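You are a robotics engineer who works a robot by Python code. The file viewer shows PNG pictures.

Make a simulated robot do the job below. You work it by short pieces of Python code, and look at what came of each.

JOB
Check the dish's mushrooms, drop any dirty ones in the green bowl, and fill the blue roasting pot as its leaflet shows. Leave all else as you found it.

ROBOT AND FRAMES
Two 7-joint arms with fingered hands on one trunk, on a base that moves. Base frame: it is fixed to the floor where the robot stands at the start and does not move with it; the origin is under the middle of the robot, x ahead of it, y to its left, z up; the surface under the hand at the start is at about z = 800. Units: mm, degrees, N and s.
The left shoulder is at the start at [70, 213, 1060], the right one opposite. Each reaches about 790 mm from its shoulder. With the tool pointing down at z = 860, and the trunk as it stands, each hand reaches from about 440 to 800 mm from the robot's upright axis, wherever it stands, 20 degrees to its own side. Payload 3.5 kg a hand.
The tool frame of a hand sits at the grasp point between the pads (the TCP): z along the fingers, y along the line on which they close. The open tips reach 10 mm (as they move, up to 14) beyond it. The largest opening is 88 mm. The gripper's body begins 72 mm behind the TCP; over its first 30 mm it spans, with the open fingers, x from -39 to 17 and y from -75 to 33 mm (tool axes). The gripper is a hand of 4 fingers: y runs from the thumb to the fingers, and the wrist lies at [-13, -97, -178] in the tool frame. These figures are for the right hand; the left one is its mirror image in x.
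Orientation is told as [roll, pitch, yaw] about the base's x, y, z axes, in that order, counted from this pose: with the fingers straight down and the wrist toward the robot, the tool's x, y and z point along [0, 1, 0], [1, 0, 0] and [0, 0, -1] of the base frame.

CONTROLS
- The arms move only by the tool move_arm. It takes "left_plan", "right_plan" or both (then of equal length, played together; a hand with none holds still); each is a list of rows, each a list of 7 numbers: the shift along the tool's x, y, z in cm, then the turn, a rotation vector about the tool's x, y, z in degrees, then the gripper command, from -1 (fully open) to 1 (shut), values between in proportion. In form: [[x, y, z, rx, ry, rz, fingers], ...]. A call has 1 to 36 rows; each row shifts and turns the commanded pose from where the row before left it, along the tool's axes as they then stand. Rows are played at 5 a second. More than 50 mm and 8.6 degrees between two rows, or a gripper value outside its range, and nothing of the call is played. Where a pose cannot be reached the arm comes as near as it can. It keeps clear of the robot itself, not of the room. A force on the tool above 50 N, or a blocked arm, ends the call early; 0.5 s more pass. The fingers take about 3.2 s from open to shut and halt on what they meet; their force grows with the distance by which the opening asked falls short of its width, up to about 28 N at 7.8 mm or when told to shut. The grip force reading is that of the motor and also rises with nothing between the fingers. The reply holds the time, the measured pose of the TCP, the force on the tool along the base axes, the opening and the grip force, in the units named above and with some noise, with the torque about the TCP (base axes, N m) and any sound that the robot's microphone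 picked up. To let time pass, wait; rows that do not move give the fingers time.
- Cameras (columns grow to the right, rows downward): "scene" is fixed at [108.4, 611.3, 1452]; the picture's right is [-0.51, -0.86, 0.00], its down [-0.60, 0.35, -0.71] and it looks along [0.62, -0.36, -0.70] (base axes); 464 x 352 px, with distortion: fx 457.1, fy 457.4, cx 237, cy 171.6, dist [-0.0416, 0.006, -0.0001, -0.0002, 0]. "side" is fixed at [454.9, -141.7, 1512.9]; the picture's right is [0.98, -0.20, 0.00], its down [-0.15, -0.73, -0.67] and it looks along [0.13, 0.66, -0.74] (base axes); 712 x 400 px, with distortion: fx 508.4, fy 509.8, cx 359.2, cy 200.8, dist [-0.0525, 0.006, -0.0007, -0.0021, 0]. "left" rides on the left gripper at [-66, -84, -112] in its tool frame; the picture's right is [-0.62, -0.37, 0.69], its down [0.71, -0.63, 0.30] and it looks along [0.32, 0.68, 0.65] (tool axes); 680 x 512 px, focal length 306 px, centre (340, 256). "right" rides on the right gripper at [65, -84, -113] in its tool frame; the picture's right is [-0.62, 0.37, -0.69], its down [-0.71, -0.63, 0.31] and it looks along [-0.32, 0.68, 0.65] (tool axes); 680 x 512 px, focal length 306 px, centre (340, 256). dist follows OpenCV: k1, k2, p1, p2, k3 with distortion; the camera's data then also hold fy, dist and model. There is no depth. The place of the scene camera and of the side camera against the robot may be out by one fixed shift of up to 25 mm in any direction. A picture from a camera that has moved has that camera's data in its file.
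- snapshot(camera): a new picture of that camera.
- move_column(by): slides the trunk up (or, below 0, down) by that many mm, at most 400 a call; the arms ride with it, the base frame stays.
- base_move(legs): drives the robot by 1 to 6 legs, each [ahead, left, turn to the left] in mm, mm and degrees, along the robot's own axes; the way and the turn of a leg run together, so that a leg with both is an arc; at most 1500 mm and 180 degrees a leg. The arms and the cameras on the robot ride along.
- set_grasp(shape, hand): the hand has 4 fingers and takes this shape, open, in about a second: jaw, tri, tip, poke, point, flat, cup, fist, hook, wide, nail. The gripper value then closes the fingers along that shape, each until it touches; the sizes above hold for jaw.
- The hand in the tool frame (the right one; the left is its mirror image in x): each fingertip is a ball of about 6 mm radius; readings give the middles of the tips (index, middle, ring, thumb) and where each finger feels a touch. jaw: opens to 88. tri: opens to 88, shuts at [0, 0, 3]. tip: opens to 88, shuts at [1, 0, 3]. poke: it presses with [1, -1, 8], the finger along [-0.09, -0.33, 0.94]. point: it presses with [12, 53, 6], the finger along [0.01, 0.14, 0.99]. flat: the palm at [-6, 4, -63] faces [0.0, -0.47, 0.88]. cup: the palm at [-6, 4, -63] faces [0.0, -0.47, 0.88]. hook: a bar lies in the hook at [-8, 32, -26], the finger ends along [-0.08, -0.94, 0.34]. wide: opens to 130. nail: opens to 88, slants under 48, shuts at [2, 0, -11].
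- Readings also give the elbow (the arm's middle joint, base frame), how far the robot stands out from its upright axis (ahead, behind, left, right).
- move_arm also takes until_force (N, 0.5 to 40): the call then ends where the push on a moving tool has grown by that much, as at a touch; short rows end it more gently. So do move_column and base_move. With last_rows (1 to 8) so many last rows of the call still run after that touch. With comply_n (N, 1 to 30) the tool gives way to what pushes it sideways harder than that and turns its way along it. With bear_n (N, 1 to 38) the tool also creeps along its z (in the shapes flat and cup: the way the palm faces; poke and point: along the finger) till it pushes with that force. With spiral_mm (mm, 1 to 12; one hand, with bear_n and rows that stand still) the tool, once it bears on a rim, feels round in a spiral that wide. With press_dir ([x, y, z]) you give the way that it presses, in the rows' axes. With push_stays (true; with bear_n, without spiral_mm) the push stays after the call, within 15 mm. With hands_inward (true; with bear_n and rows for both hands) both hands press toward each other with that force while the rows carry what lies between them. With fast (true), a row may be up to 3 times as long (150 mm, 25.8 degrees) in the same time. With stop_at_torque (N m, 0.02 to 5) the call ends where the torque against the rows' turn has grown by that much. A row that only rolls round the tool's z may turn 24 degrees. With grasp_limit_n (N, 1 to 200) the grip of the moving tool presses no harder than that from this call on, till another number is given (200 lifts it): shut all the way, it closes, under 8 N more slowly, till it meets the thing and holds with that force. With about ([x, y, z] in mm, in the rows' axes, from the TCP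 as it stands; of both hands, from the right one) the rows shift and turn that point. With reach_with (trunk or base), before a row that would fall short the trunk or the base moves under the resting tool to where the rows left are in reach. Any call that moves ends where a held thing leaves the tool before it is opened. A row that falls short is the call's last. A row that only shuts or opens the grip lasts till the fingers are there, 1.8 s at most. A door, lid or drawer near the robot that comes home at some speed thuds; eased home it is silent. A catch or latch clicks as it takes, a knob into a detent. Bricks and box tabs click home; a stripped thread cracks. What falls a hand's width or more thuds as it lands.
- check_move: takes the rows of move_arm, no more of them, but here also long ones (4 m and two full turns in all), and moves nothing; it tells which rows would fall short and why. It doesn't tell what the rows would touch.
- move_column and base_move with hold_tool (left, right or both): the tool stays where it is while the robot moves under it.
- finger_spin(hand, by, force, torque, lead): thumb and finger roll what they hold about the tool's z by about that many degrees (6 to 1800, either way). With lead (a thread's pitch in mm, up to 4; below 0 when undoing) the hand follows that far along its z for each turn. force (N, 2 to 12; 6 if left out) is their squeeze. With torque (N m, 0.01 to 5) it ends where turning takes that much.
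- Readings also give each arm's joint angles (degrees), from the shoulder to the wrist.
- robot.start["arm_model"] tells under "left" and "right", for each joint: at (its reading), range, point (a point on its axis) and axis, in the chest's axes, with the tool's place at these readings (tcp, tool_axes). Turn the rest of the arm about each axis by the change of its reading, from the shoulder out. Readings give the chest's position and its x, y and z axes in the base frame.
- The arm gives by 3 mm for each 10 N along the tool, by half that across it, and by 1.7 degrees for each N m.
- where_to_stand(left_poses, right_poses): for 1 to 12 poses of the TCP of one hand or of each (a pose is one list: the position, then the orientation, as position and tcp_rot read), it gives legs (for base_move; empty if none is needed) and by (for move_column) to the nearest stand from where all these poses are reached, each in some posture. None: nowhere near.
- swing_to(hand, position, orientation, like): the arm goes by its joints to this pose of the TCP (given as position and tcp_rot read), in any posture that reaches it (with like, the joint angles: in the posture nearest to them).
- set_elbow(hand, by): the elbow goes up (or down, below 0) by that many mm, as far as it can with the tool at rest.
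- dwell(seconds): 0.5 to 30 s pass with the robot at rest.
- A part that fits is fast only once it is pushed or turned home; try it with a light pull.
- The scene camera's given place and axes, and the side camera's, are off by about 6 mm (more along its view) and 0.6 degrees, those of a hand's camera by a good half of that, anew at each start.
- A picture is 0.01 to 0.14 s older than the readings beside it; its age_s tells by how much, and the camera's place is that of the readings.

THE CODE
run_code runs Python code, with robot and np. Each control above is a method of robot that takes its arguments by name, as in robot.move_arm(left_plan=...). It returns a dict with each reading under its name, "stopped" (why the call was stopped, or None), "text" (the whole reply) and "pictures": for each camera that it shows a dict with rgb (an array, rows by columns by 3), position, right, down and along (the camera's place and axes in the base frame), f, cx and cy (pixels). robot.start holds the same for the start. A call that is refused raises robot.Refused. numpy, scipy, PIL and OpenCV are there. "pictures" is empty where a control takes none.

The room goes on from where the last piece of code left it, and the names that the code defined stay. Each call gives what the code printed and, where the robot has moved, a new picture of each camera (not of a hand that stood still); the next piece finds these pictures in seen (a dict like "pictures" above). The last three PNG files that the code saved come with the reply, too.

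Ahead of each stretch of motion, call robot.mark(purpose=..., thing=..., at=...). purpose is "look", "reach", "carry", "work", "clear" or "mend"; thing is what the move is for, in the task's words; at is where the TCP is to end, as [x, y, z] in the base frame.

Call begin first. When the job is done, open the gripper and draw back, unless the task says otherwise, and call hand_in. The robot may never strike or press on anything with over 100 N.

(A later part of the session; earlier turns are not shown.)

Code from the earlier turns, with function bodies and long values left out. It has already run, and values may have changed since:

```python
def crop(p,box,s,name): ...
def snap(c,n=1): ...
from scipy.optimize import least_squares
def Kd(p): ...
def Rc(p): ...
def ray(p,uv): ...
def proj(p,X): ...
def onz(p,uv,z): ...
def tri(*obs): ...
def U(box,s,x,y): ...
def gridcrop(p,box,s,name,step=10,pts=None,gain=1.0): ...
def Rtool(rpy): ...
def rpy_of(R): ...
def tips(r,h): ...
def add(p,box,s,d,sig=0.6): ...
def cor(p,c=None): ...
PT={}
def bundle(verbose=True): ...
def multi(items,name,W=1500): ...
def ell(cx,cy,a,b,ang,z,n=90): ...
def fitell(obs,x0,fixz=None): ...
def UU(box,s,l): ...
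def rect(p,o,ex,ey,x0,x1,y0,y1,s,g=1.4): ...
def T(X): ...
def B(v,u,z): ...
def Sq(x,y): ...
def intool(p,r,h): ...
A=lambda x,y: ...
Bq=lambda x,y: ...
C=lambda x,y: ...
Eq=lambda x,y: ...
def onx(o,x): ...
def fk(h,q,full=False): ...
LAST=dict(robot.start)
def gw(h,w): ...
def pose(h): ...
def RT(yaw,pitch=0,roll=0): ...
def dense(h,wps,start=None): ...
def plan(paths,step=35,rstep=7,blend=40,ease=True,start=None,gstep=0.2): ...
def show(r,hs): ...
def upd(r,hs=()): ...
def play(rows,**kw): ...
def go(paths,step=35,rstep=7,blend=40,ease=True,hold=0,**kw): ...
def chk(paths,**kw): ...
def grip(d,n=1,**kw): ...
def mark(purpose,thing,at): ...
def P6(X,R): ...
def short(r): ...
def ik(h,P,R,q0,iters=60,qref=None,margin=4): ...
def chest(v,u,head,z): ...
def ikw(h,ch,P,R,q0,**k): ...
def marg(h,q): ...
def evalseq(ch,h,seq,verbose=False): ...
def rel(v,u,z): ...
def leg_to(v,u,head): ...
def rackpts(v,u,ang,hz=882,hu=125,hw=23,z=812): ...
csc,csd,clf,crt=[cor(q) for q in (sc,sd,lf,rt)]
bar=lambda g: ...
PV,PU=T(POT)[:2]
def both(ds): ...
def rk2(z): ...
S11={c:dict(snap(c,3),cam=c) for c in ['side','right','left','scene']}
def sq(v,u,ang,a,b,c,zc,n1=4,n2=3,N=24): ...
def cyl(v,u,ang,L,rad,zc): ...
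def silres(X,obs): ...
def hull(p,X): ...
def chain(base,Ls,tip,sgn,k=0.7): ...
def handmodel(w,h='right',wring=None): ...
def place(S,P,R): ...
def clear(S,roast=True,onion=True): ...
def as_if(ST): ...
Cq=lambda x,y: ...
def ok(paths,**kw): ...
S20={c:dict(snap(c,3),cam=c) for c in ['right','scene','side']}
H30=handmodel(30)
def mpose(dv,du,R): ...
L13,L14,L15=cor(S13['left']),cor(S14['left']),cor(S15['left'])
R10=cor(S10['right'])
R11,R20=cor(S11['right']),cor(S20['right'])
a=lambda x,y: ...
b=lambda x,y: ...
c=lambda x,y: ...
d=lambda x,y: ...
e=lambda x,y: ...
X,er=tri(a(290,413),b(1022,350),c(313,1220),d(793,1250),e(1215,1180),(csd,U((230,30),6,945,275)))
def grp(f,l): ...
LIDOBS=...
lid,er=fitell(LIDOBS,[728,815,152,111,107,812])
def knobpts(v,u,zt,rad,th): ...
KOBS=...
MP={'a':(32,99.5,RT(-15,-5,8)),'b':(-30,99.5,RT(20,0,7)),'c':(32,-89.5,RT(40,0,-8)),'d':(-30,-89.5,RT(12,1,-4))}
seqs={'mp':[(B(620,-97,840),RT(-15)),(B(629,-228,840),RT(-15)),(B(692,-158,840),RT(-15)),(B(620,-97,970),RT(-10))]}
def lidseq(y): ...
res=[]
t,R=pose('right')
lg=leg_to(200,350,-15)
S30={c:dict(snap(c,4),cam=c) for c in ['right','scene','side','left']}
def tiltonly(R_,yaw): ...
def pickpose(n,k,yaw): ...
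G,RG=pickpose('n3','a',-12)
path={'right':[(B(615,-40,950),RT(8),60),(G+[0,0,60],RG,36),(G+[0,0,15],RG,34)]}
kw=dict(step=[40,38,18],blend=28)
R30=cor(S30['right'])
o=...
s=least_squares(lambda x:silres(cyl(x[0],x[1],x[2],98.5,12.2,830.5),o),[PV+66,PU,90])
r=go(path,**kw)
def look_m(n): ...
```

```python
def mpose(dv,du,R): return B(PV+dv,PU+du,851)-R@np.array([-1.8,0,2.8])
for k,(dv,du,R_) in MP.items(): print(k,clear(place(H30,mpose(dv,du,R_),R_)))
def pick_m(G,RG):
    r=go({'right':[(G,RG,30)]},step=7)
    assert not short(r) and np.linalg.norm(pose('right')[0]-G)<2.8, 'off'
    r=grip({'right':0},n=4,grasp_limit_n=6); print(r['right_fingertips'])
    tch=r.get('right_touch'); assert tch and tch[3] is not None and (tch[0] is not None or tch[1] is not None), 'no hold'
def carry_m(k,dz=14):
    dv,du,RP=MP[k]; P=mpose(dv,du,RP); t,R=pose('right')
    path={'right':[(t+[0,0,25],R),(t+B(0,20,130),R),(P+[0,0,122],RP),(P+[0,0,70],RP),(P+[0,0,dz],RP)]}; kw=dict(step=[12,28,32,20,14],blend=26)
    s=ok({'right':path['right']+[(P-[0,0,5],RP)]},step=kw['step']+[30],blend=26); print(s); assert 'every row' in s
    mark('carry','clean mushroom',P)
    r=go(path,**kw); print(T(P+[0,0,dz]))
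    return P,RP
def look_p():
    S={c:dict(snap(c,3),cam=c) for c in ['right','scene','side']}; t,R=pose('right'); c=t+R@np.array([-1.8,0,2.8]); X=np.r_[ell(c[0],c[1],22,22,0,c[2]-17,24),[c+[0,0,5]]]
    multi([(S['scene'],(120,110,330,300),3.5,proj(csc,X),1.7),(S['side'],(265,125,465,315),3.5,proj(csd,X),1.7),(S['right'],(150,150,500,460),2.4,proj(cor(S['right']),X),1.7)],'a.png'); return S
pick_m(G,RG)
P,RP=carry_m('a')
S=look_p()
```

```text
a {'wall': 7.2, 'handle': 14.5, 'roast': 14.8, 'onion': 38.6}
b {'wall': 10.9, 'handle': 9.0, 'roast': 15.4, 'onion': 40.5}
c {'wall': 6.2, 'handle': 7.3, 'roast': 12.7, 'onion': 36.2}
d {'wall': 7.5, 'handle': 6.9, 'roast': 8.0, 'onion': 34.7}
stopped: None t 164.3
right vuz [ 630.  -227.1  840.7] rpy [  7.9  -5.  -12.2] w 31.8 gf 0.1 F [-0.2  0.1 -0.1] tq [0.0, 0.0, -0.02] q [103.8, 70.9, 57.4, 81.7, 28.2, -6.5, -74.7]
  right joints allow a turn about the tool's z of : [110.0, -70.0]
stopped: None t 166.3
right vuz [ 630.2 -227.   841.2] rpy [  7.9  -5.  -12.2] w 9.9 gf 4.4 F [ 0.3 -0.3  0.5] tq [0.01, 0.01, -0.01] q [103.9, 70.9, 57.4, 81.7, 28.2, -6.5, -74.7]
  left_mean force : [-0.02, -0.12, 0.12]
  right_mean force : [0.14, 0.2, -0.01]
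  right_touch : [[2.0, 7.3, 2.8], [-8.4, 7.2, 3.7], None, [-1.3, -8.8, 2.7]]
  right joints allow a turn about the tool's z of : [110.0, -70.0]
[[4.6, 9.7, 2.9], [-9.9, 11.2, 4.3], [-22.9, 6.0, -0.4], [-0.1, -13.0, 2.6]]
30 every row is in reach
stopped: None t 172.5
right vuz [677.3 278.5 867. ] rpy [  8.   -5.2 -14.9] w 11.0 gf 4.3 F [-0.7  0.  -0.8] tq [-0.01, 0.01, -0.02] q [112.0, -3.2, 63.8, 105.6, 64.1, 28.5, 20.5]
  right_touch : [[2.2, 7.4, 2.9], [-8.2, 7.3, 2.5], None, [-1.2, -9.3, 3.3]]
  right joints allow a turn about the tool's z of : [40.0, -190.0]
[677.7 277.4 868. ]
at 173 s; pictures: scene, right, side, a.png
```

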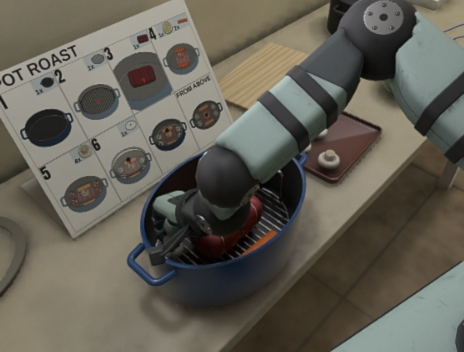

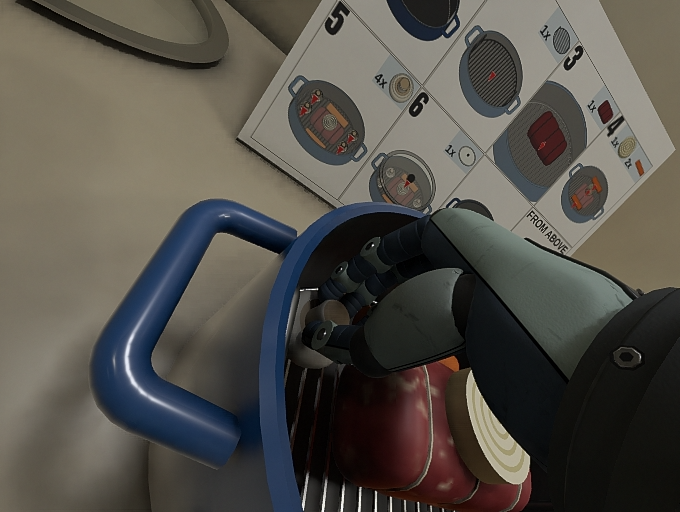

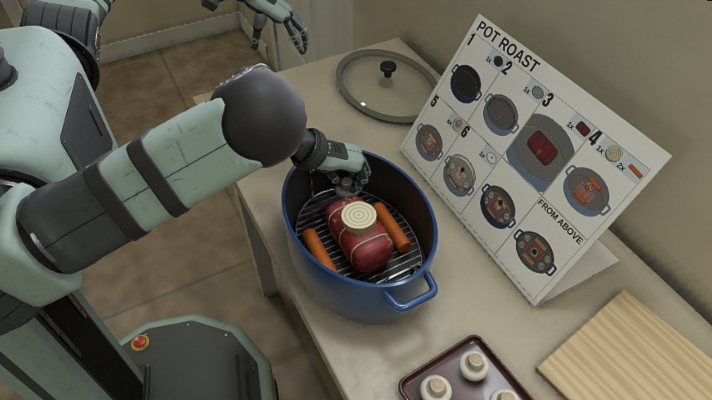

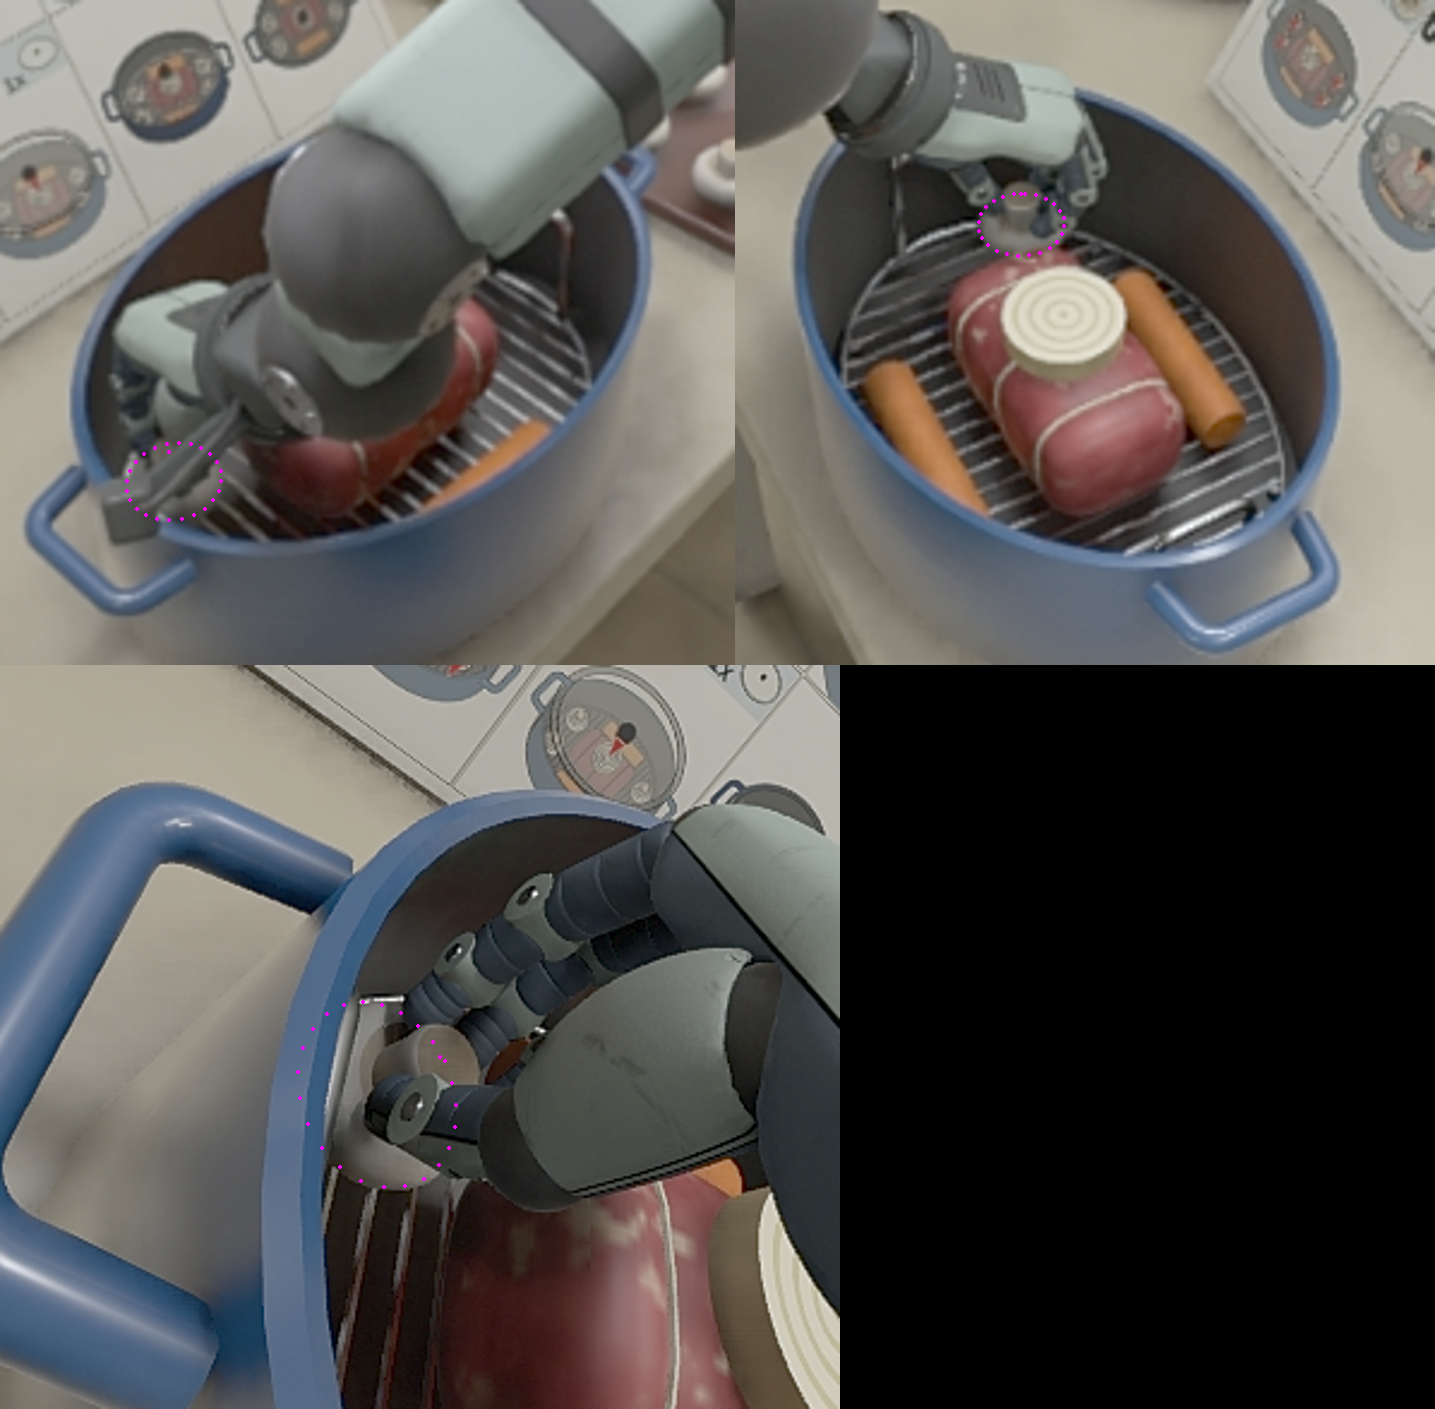

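```python
def set_m(P,RP):
    r=go({'right':[(P-[0,0,3.5],RP)]},step=2.2,until_force=2,ease=False)
    z=r['right_position'][2]; print('dz',z-P[2]); assert z-P[2]<4,'high'
    mark('clear','clean mushroom',P+[0,0,95])
    r=grip({'right':30}); print(r['right_fingertips'])
    return r
def to_m(n,k,yaw):
    G,RG=pickpose(n,k,yaw); t,R=pose('right')
    path={'right':[(t+[0,0,20],R),(t+[0,0,92],R),(G+B(0,25,110),RG,34),(G+[0,0,50],RG,34),(G+[0,0,15],RG,34)]}; kw=dict(step=[12,24,40,30,18],blend=26)
    s=ok({'right':path['right']+[(G,RG)]},step=kw['step']+[10],blend=26); print(s); assert 'every row' in s
    mark('reach','clean mushroom',G)
    r=go(path,**kw); print(T(G)); return G,RG
r=set_m(P,RP)
assert not r.get('right_touch')
G,RG=to_m('f2','b',-12)
cp=look_m('f2')
```

```text
stopped: stopped in row 8 (right hand): the force on the tool changed by as much as was asked; the commanded pose now lies on the row's line, as far along as the tool got t 174.9
right vuz [676.8 276.7 853.5] rpy [  8.3  -4.6 -15. ] w 10.9 gf 5.0 F [-0.3 -0.3  0.9] tq [-0.02, -0.04, -0.05] q [110.3, -3.3, 62.3, 104.9, 62.5, 29.7, 19.9]
  right_touch : [[1.5, 7.0, 3.2], [-8.8, 7.4, 2.7], None, [-0.7, -8.7, 3.4]]
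  right joints allow a turn about the tool's z of : [40.0, -200.0]
  stopped in row 8 (right hand) : the force on the tool changed by as much as was asked; the commanded pose now lies on the row's line, as far along as the tool got
dz -0.5117577488838378
stopped: None t 176.9
right vuz [676.8 277.  853. ] rpy [  8.3  -4.6 -15. ] w 29.3 gf 0.1 F [0.1 0.5 0. ] tq [-0.02, 0.01, 0.01] q [110.2, -3.3, 62.2, 105.0, 62.4, 29.9, 19.9]
  left_mean force : [-0.22, 0.02, 0.04]
  right_mean force : [0.07, 0.1, 0.28]
  right joints allow a turn about the tool's z of : [40.0, -200.0]
[[5.7, 21.1, 2.5], [-9.5, 21.3, 2.7], [-22.8, 21.0, -0.2], [0.0, -21.5, 1.9]]
22 every row is in reach
stopped: None t 181.8
right vuz [ 691.6 -156.7  858. ] rpy [  6.9  -0.4 -12.3] w 33.4 gf 0.1 F [-0.1  0.3  0.2] tq [-0.01, 0.04, -0.03] q [110.5, 54.2, 49.3, 80.7, 31.3, -4.3, -59.1]
  right joints allow a turn about the tool's z of : [90.0, -70.0]
[ 692.5 -156.9  840.2]
at 182 s; pictures: scene, right, side, a.png
```

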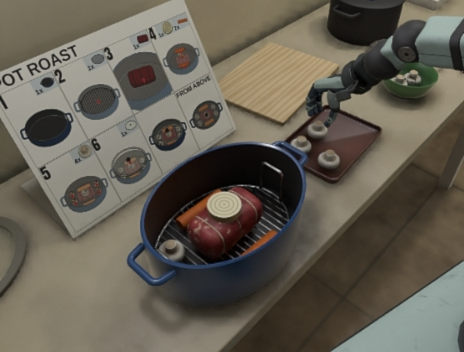

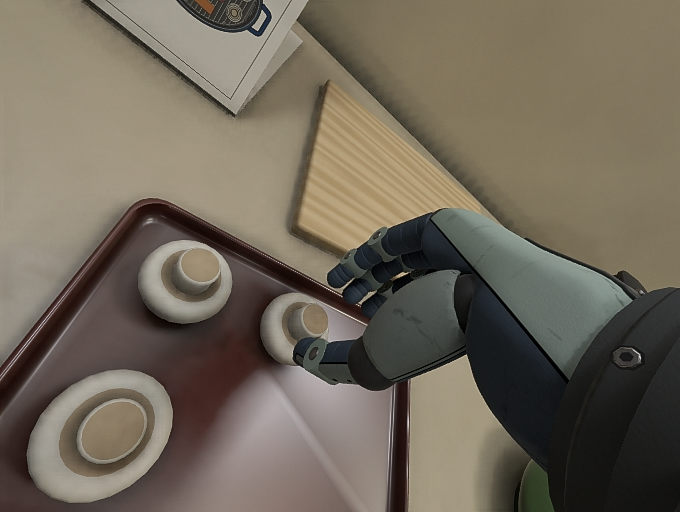

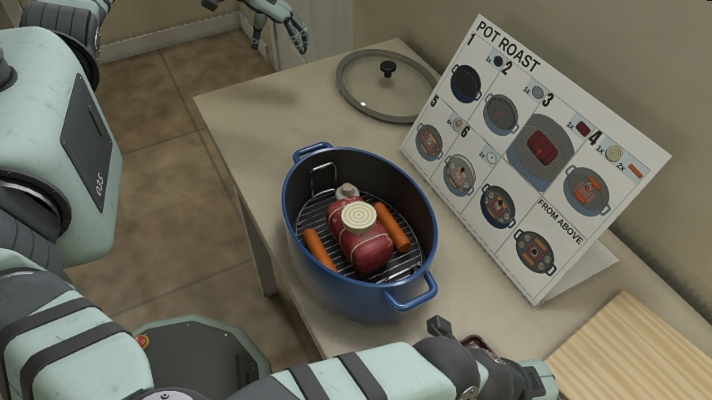

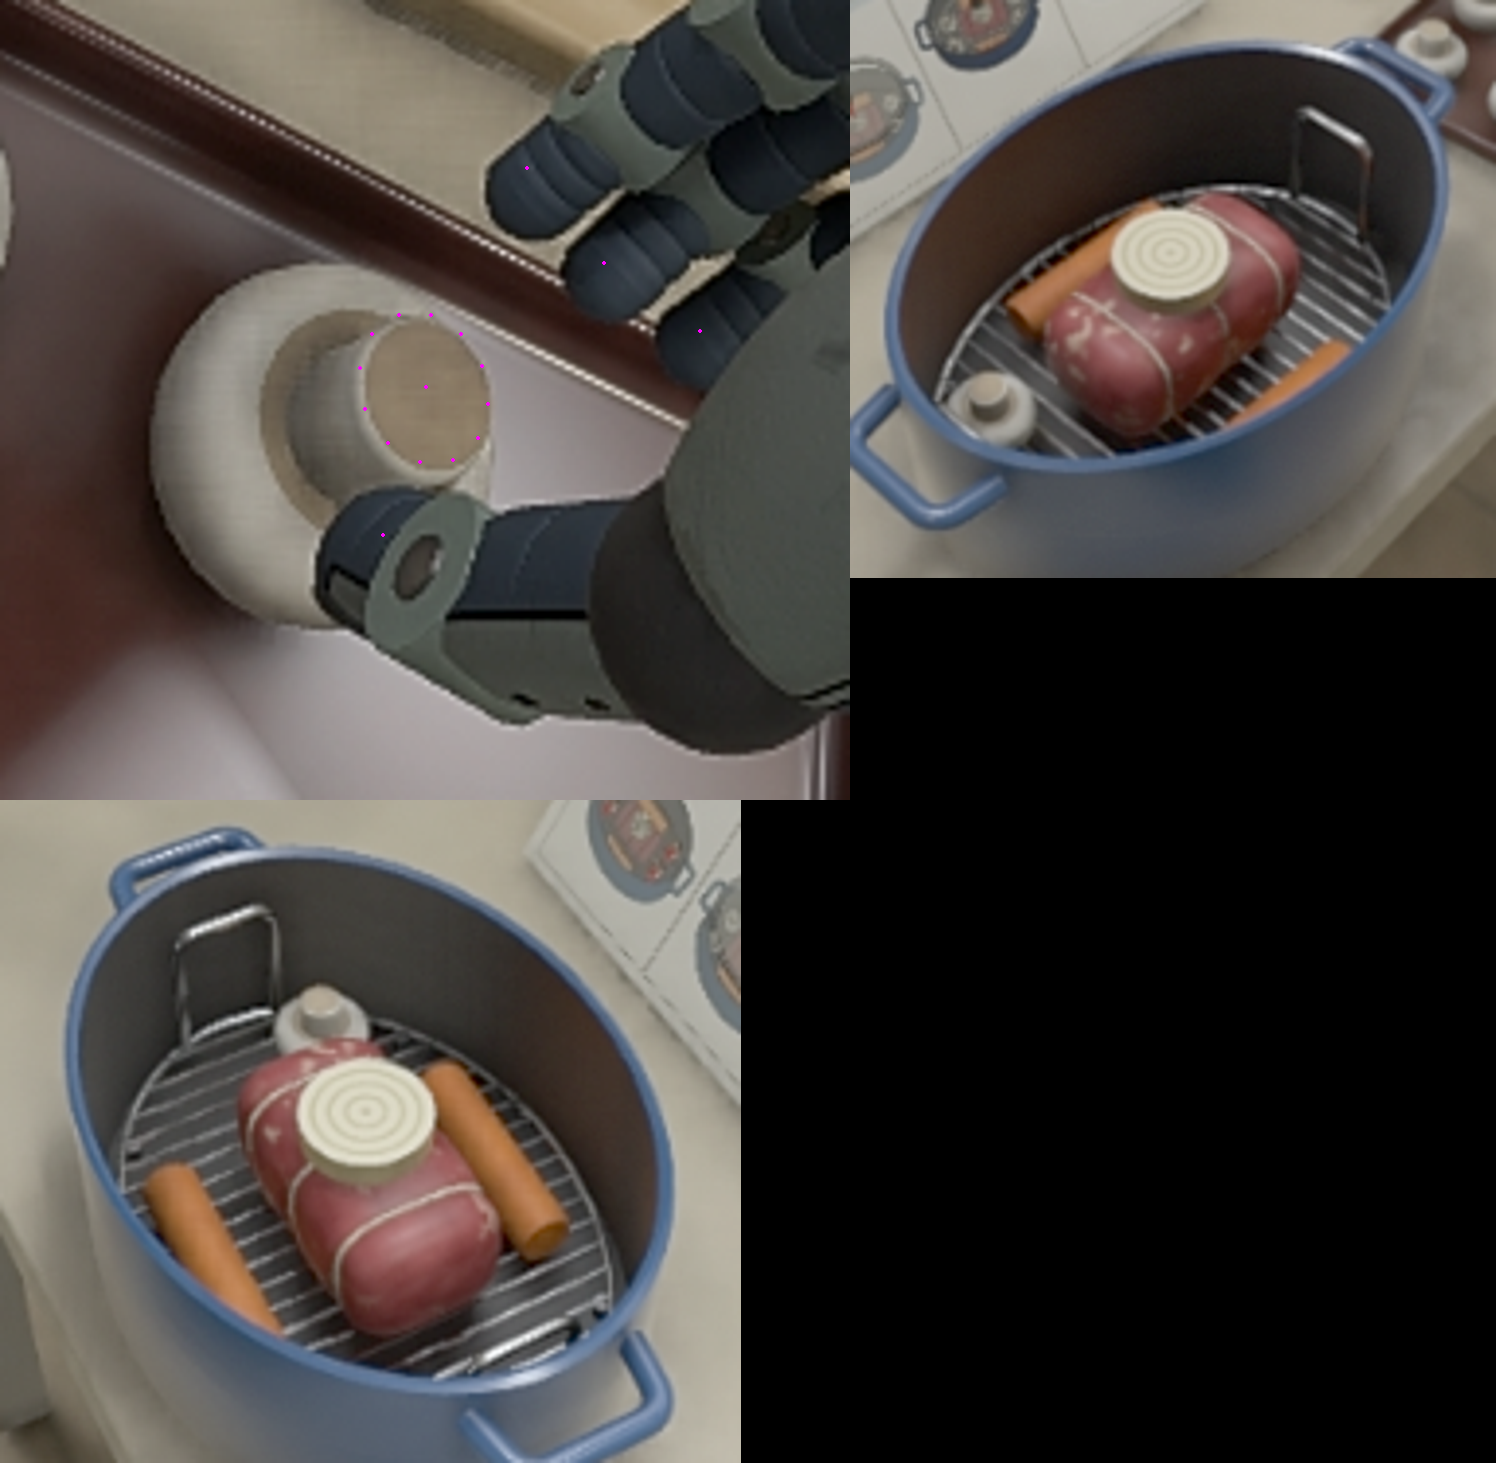

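```python
pick_m(G+B(-0.3,-0.5,0),RG)
P,RP=carry_m('b')
S=look_p()
```

```text
stopped: None t 183.0
right vuz [ 692.5 -158.5  838.7] rpy [  7.1   0.1 -11.8] w 31.2 gf 0.0 F [ 0.1  0.5 -0.1] tq [-0.06, 0.02, -0.05] q [107.7, 53.2, 48.8, 78.9, 28.7, -4.7, -59.3]
  right joints allow a turn about the tool's z of : [90.0, -60.0]
stopped: None t 185.2
right vuz [ 692.  -158.5  838.9] rpy [  7.    0.1 -11.9] w 11.4 gf 4.7 F [-0.4  0.3 -0.7] tq [-0.02, 0.01, -0.02] q [107.8, 53.3, 48.8, 79.1, 28.7, -4.6, -59.3]
  left_mean force : [0.06, 0.13, 0.0]
  right_mean force : [-0.04, 0.13, 0.15]
  right_touch : [[3.3, 7.4, 2.7], [-5.7, 7.4, 4.2], None, [0.1, -10.3, 2.0]]
  right joints allow a turn about the tool's z of : [90.0, -60.0]
[[5.7, 9.9, 3.8], [-9.1, 10.0, 3.9], [-22.9, 4.1, 0.0], [0.2, -14.1, 2.0]]
28 every row is in reach
stopped: None t 191.1
right vuz [615.7 278.1 869.1] rpy [ 6.8  0.2 20. ] w 11.4 gf 6.0 F [-0.2 -0.6  0.2] tq [-0.02, 0.02, -0.01] q [112.1, 15.2, 63.4, 119.3, 41.1, 22.4, -24.2]
  right_touch : [[3.1, 6.8, 2.5], [-6.0, 7.3, 4.2], None, [-0.6, -9.0, 2.3]]
  right joints allow a turn about the tool's z of : [80.0, -160.0]
[615.1 277.4 868. ]
at 191 s; pictures: scene, right, side, a.png
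```

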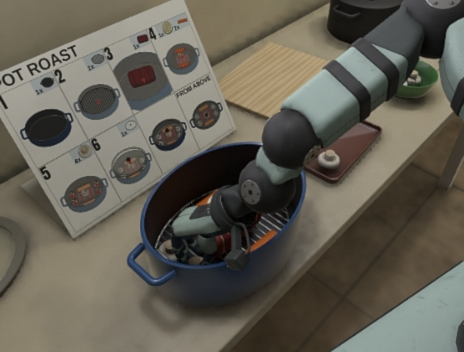

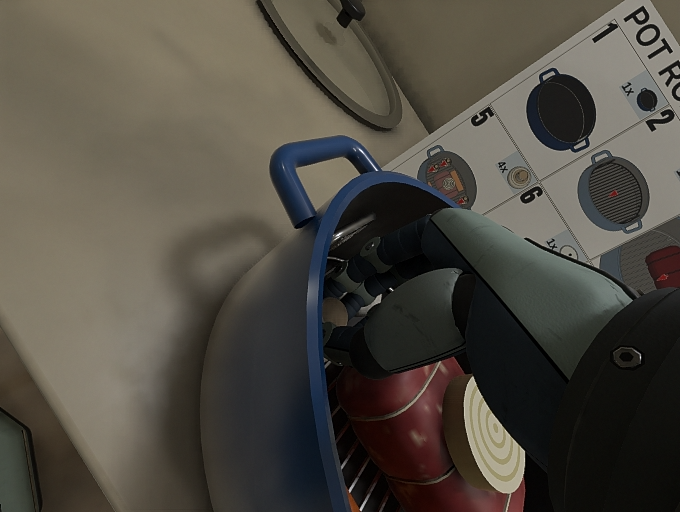

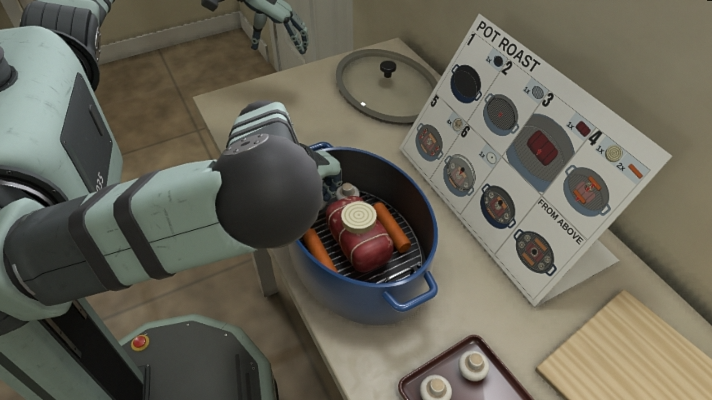

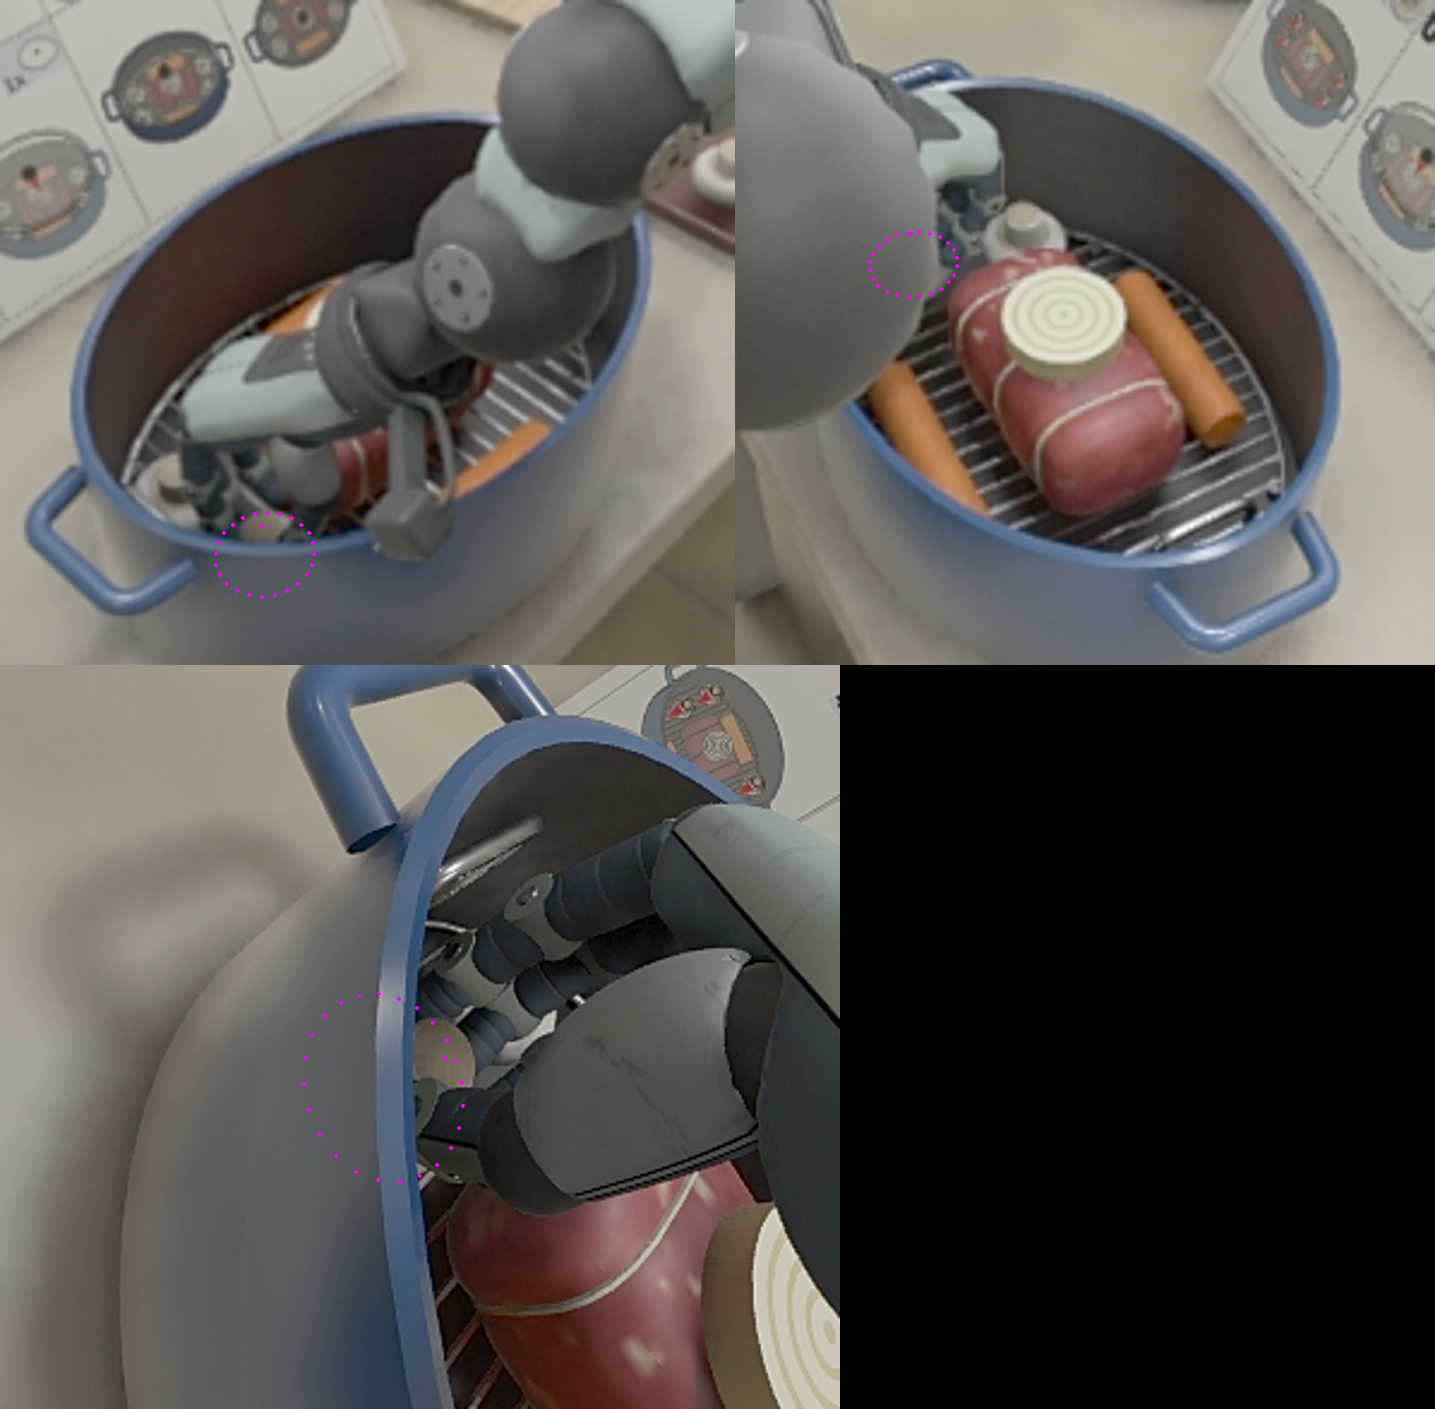

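```python
r=set_m(P-[0,0,2],RP)
assert not r.get('right_touch')
G,RG=to_m('f1','c',0)
cp=look_m('f1')
```

```text
stopped: stopped in row 10 (right hand): the force on the tool changed by as much as was asked; the commanded pose now lies on the row's line, as far along as the tool got t 193.5
right vuz [615.  277.6 852. ] rpy [ 7.1 -0.1 19.9] w 12.4 gf 4.8 F [-0.  -0.4 -0.2] tq [0.01, 0.02, 0.01] q [109.9, 15.1, 61.8, 118.9, 39.0, 24.7, -26.0]
  right_touch : [[3.5, 7.4, 3.2], [-6.3, 6.5, 3.8], None, [0.5, -9.3, 2.0]]
  right joints allow a turn about the tool's z of : [80.0, -160.0]
  stopped in row 10 (right hand) : the force on the tool changed by as much as was asked; the commanded pose now lies on the row's line, as far along as the tool got
dz 0.0015059572750715233
stopped: None t 195.6
right vuz [614.1 277.7 852.6] rpy [ 7.1 -0.1 19.9] w 30.2 gf 0.0 F [-0.2 -0.1  0.8] tq [0.03, 0.01, 0.0] q [109.9, 15.2, 61.7, 119.0, 38.9, 24.8, -26.1]
  left_mean force : [0.07, 0.09, 0.06]
  right_mean force : [-0.2, -0.19, -0.03]
  right joints allow a turn about the tool's z of : [80.0, -160.0]
[[5.3, 21.2, 3.6], [-9.3, 20.9, 3.1], [-22.6, 21.0, 0.7], [-0.2, -21.2, 2.2]]
21 every row is in reach
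stopped: None t 199.6
right vuz [687.4 -92.4 854.9] rpy [-7.9  0.1  0.2] w 30.5 gf 0.0 F [ 0.2 -0.5 -0.1] tq [-0.01, 0.01, 0.0] q [115.2, 47.9, 45.5, 95.2, 34.5, 10.2, -63.0]
  right joints allow a turn about the tool's z of : [110.0, -110.0]
[688.2 -90.7 839.9]
at 200 s; pictures: scene, right, side, a.png
```

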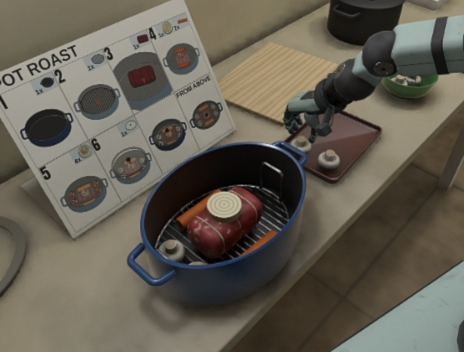

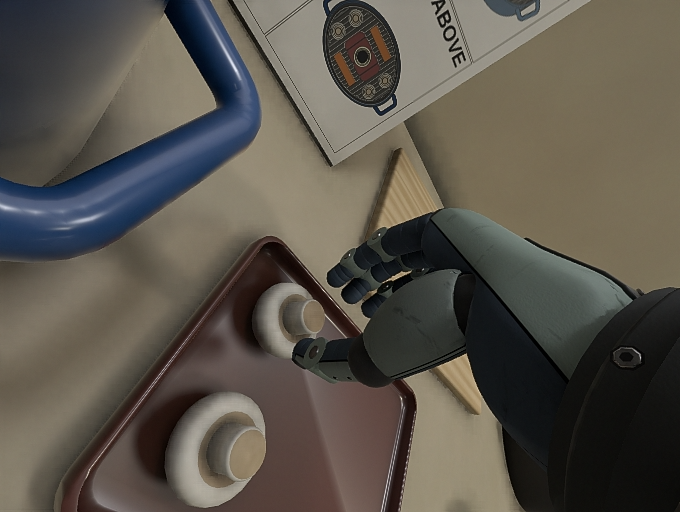

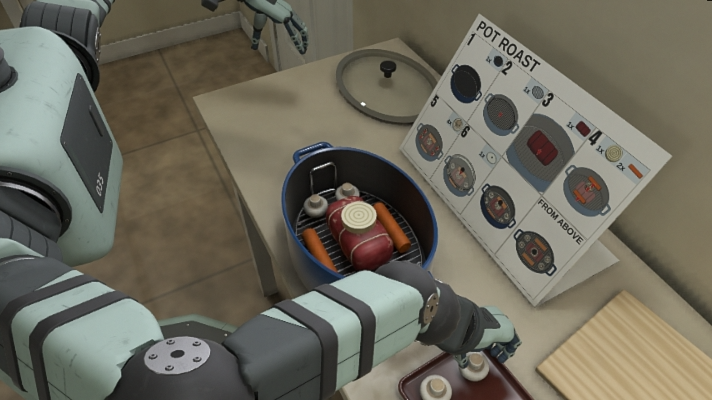

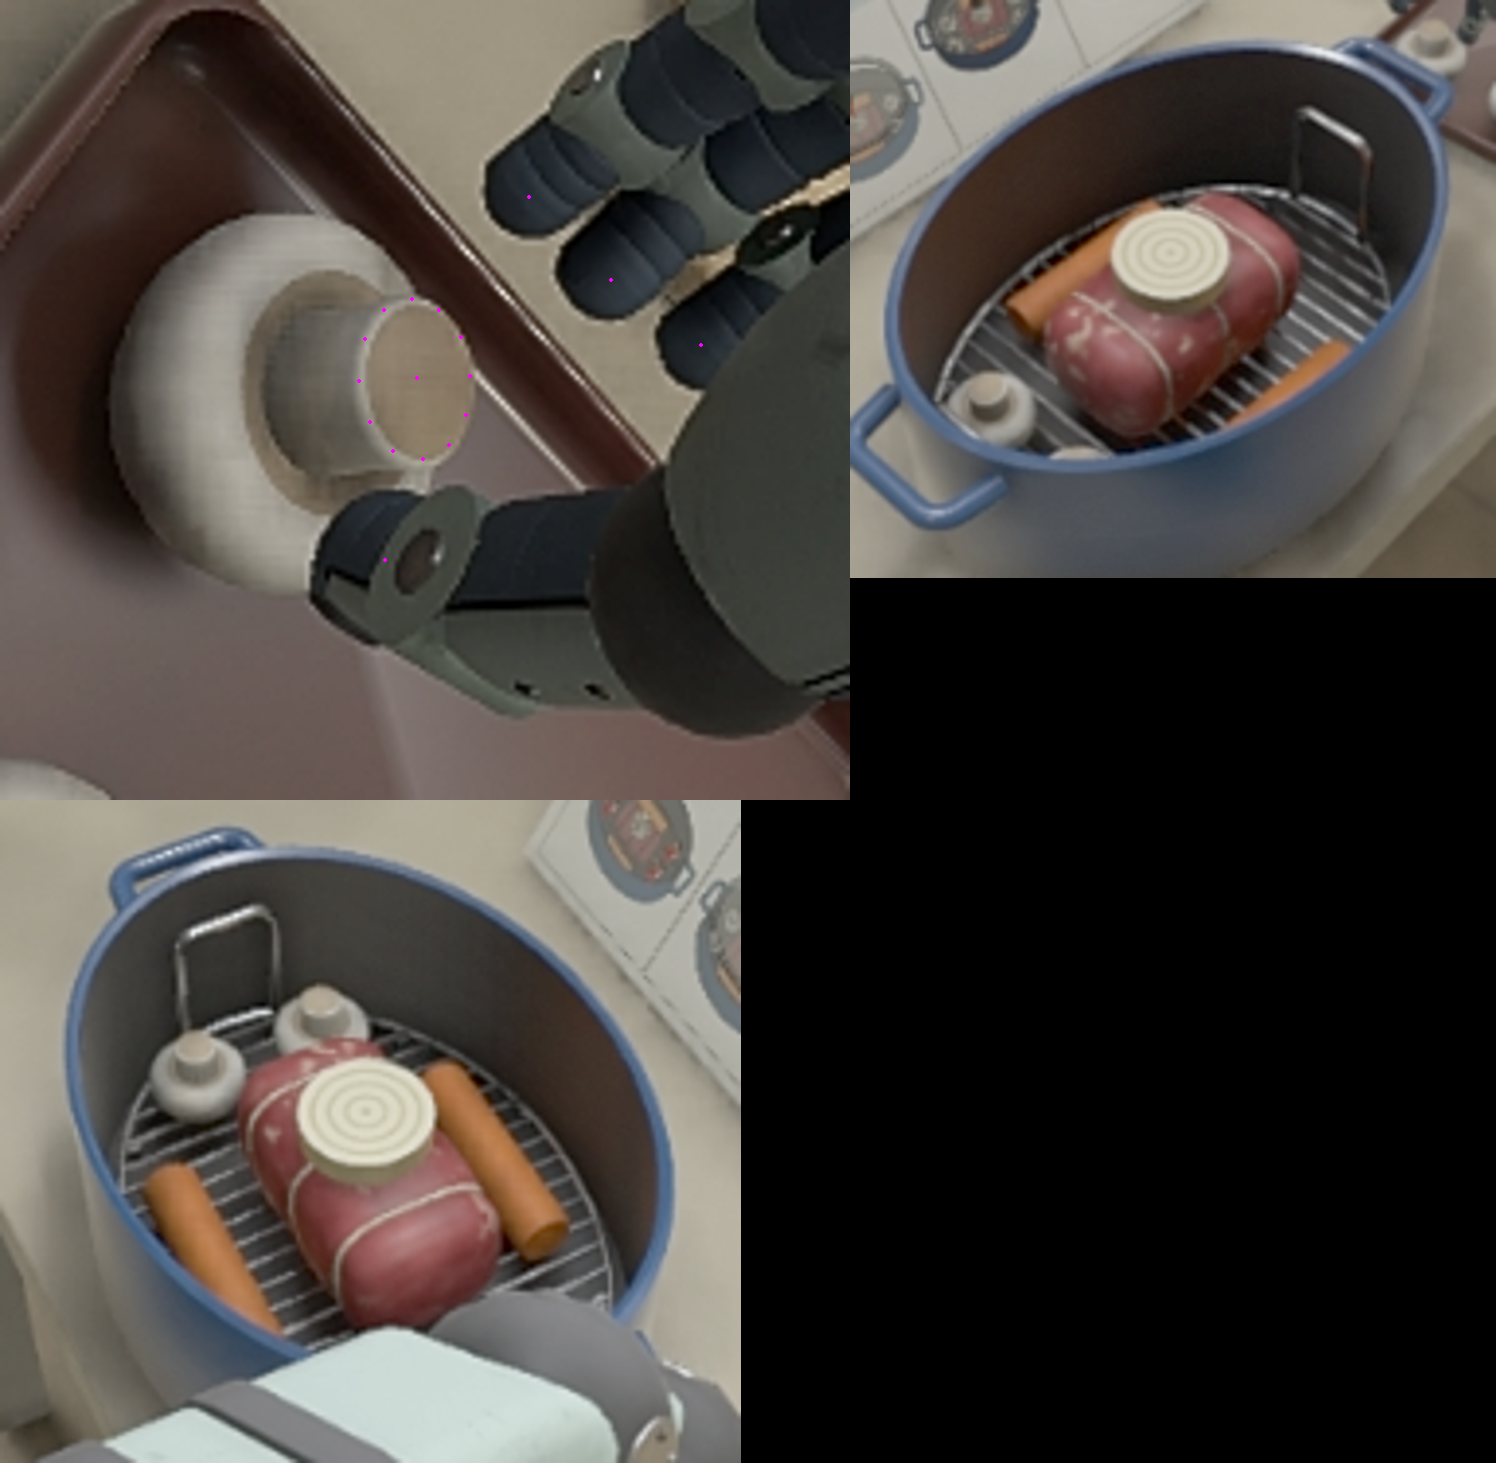

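```python
dv,du,R_=MP['c']
for dz in(0,15,30,45,60): print(dz,clear(place(handmodel(18),mpose(dv,du,R_)+[0,0,dz],R_)))
pick_m(G+[0,0,0.5],RG); ZP=pose('right')[0][2]
P,RP=carry_m('c')
S=look_p()
```

```text
0 {'wall': 7.5, 'handle': 8.9, 'roast': 11.5, 'onion': 36.3}
15 {'wall': 7.5, 'handle': 9.7, 'roast': 14.8, 'onion': 39.6}
30 {'wall': 8.2, 'handle': 11.5, 'roast': 19.4, 'onion': 42.7}
45 {'wall': 9.9, 'handle': 15.0, 'roast': 27.4, 'onion': 46.7}
60 {'wall': 12.6, 'handle': 22.9, 'roast': 38.1, 'onion': 51.1}
stopped: None t 200.7
right vuz [688.8 -89.1 840.3] rpy [-7.9  0.   0.1] w 27.8 gf 0.1 F [-0.4  0.2  0.8] tq [0.02, -0.01, -0.01] q [113.1, 47.3, 45.0, 94.5, 32.4, 11.4, -63.1]
  right joints allow a turn about the tool's z of : [110.0, -100.0]
stopped: None t 202.5
right vuz [688.5 -89.1 840.3] rpy [-7.9  0.   0.1] w 8.8 gf 6.1 F [ 0.2 -0.6 -0.4] tq [0.03, 0.01, 0.02] q [113.1, 47.3, 45.0, 94.6, 32.5, 11.3, -63.2]
  left_mean force : [0.08, 0.1, 0.09]
  right_mean force : [0.05, 0.13, 0.11]
  right_touch : [[2.3, 5.3, 4.2], [-8.4, 9.8, 3.4], None, [-1.8, -7.3, 3.3]]
  right joints allow a turn about the tool's z of : [110.0, -100.0]
[[5.4, 7.8, 3.7], [-8.2, 13.5, 3.2], [-22.9, 3.6, -0.2], [0.2, -11.5, 1.9]]
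20 every row is in reach
stopped: None t 206.9
right vuz [676.6  88.6 868.1] rpy [-8.1  0.  39.6] w 8.1 gf 6.0 F [ 0.1 -0.1 -0.3] tq [0.0, 0.02, -0.01] q [113.8, 39.3, 52.1, 106.6, 28.3, 2.6, -81.0]
  right_touch : [[1.0, 4.3, 4.0], [-8.2, 9.4, 2.4], None, [-2.6, -8.2, 3.4]]
  right joints allow a turn about the tool's z of : [150.0, -150.0]
[676.2  88.7 867.5]
at 207 s; pictures: scene, right, side, a.png
```

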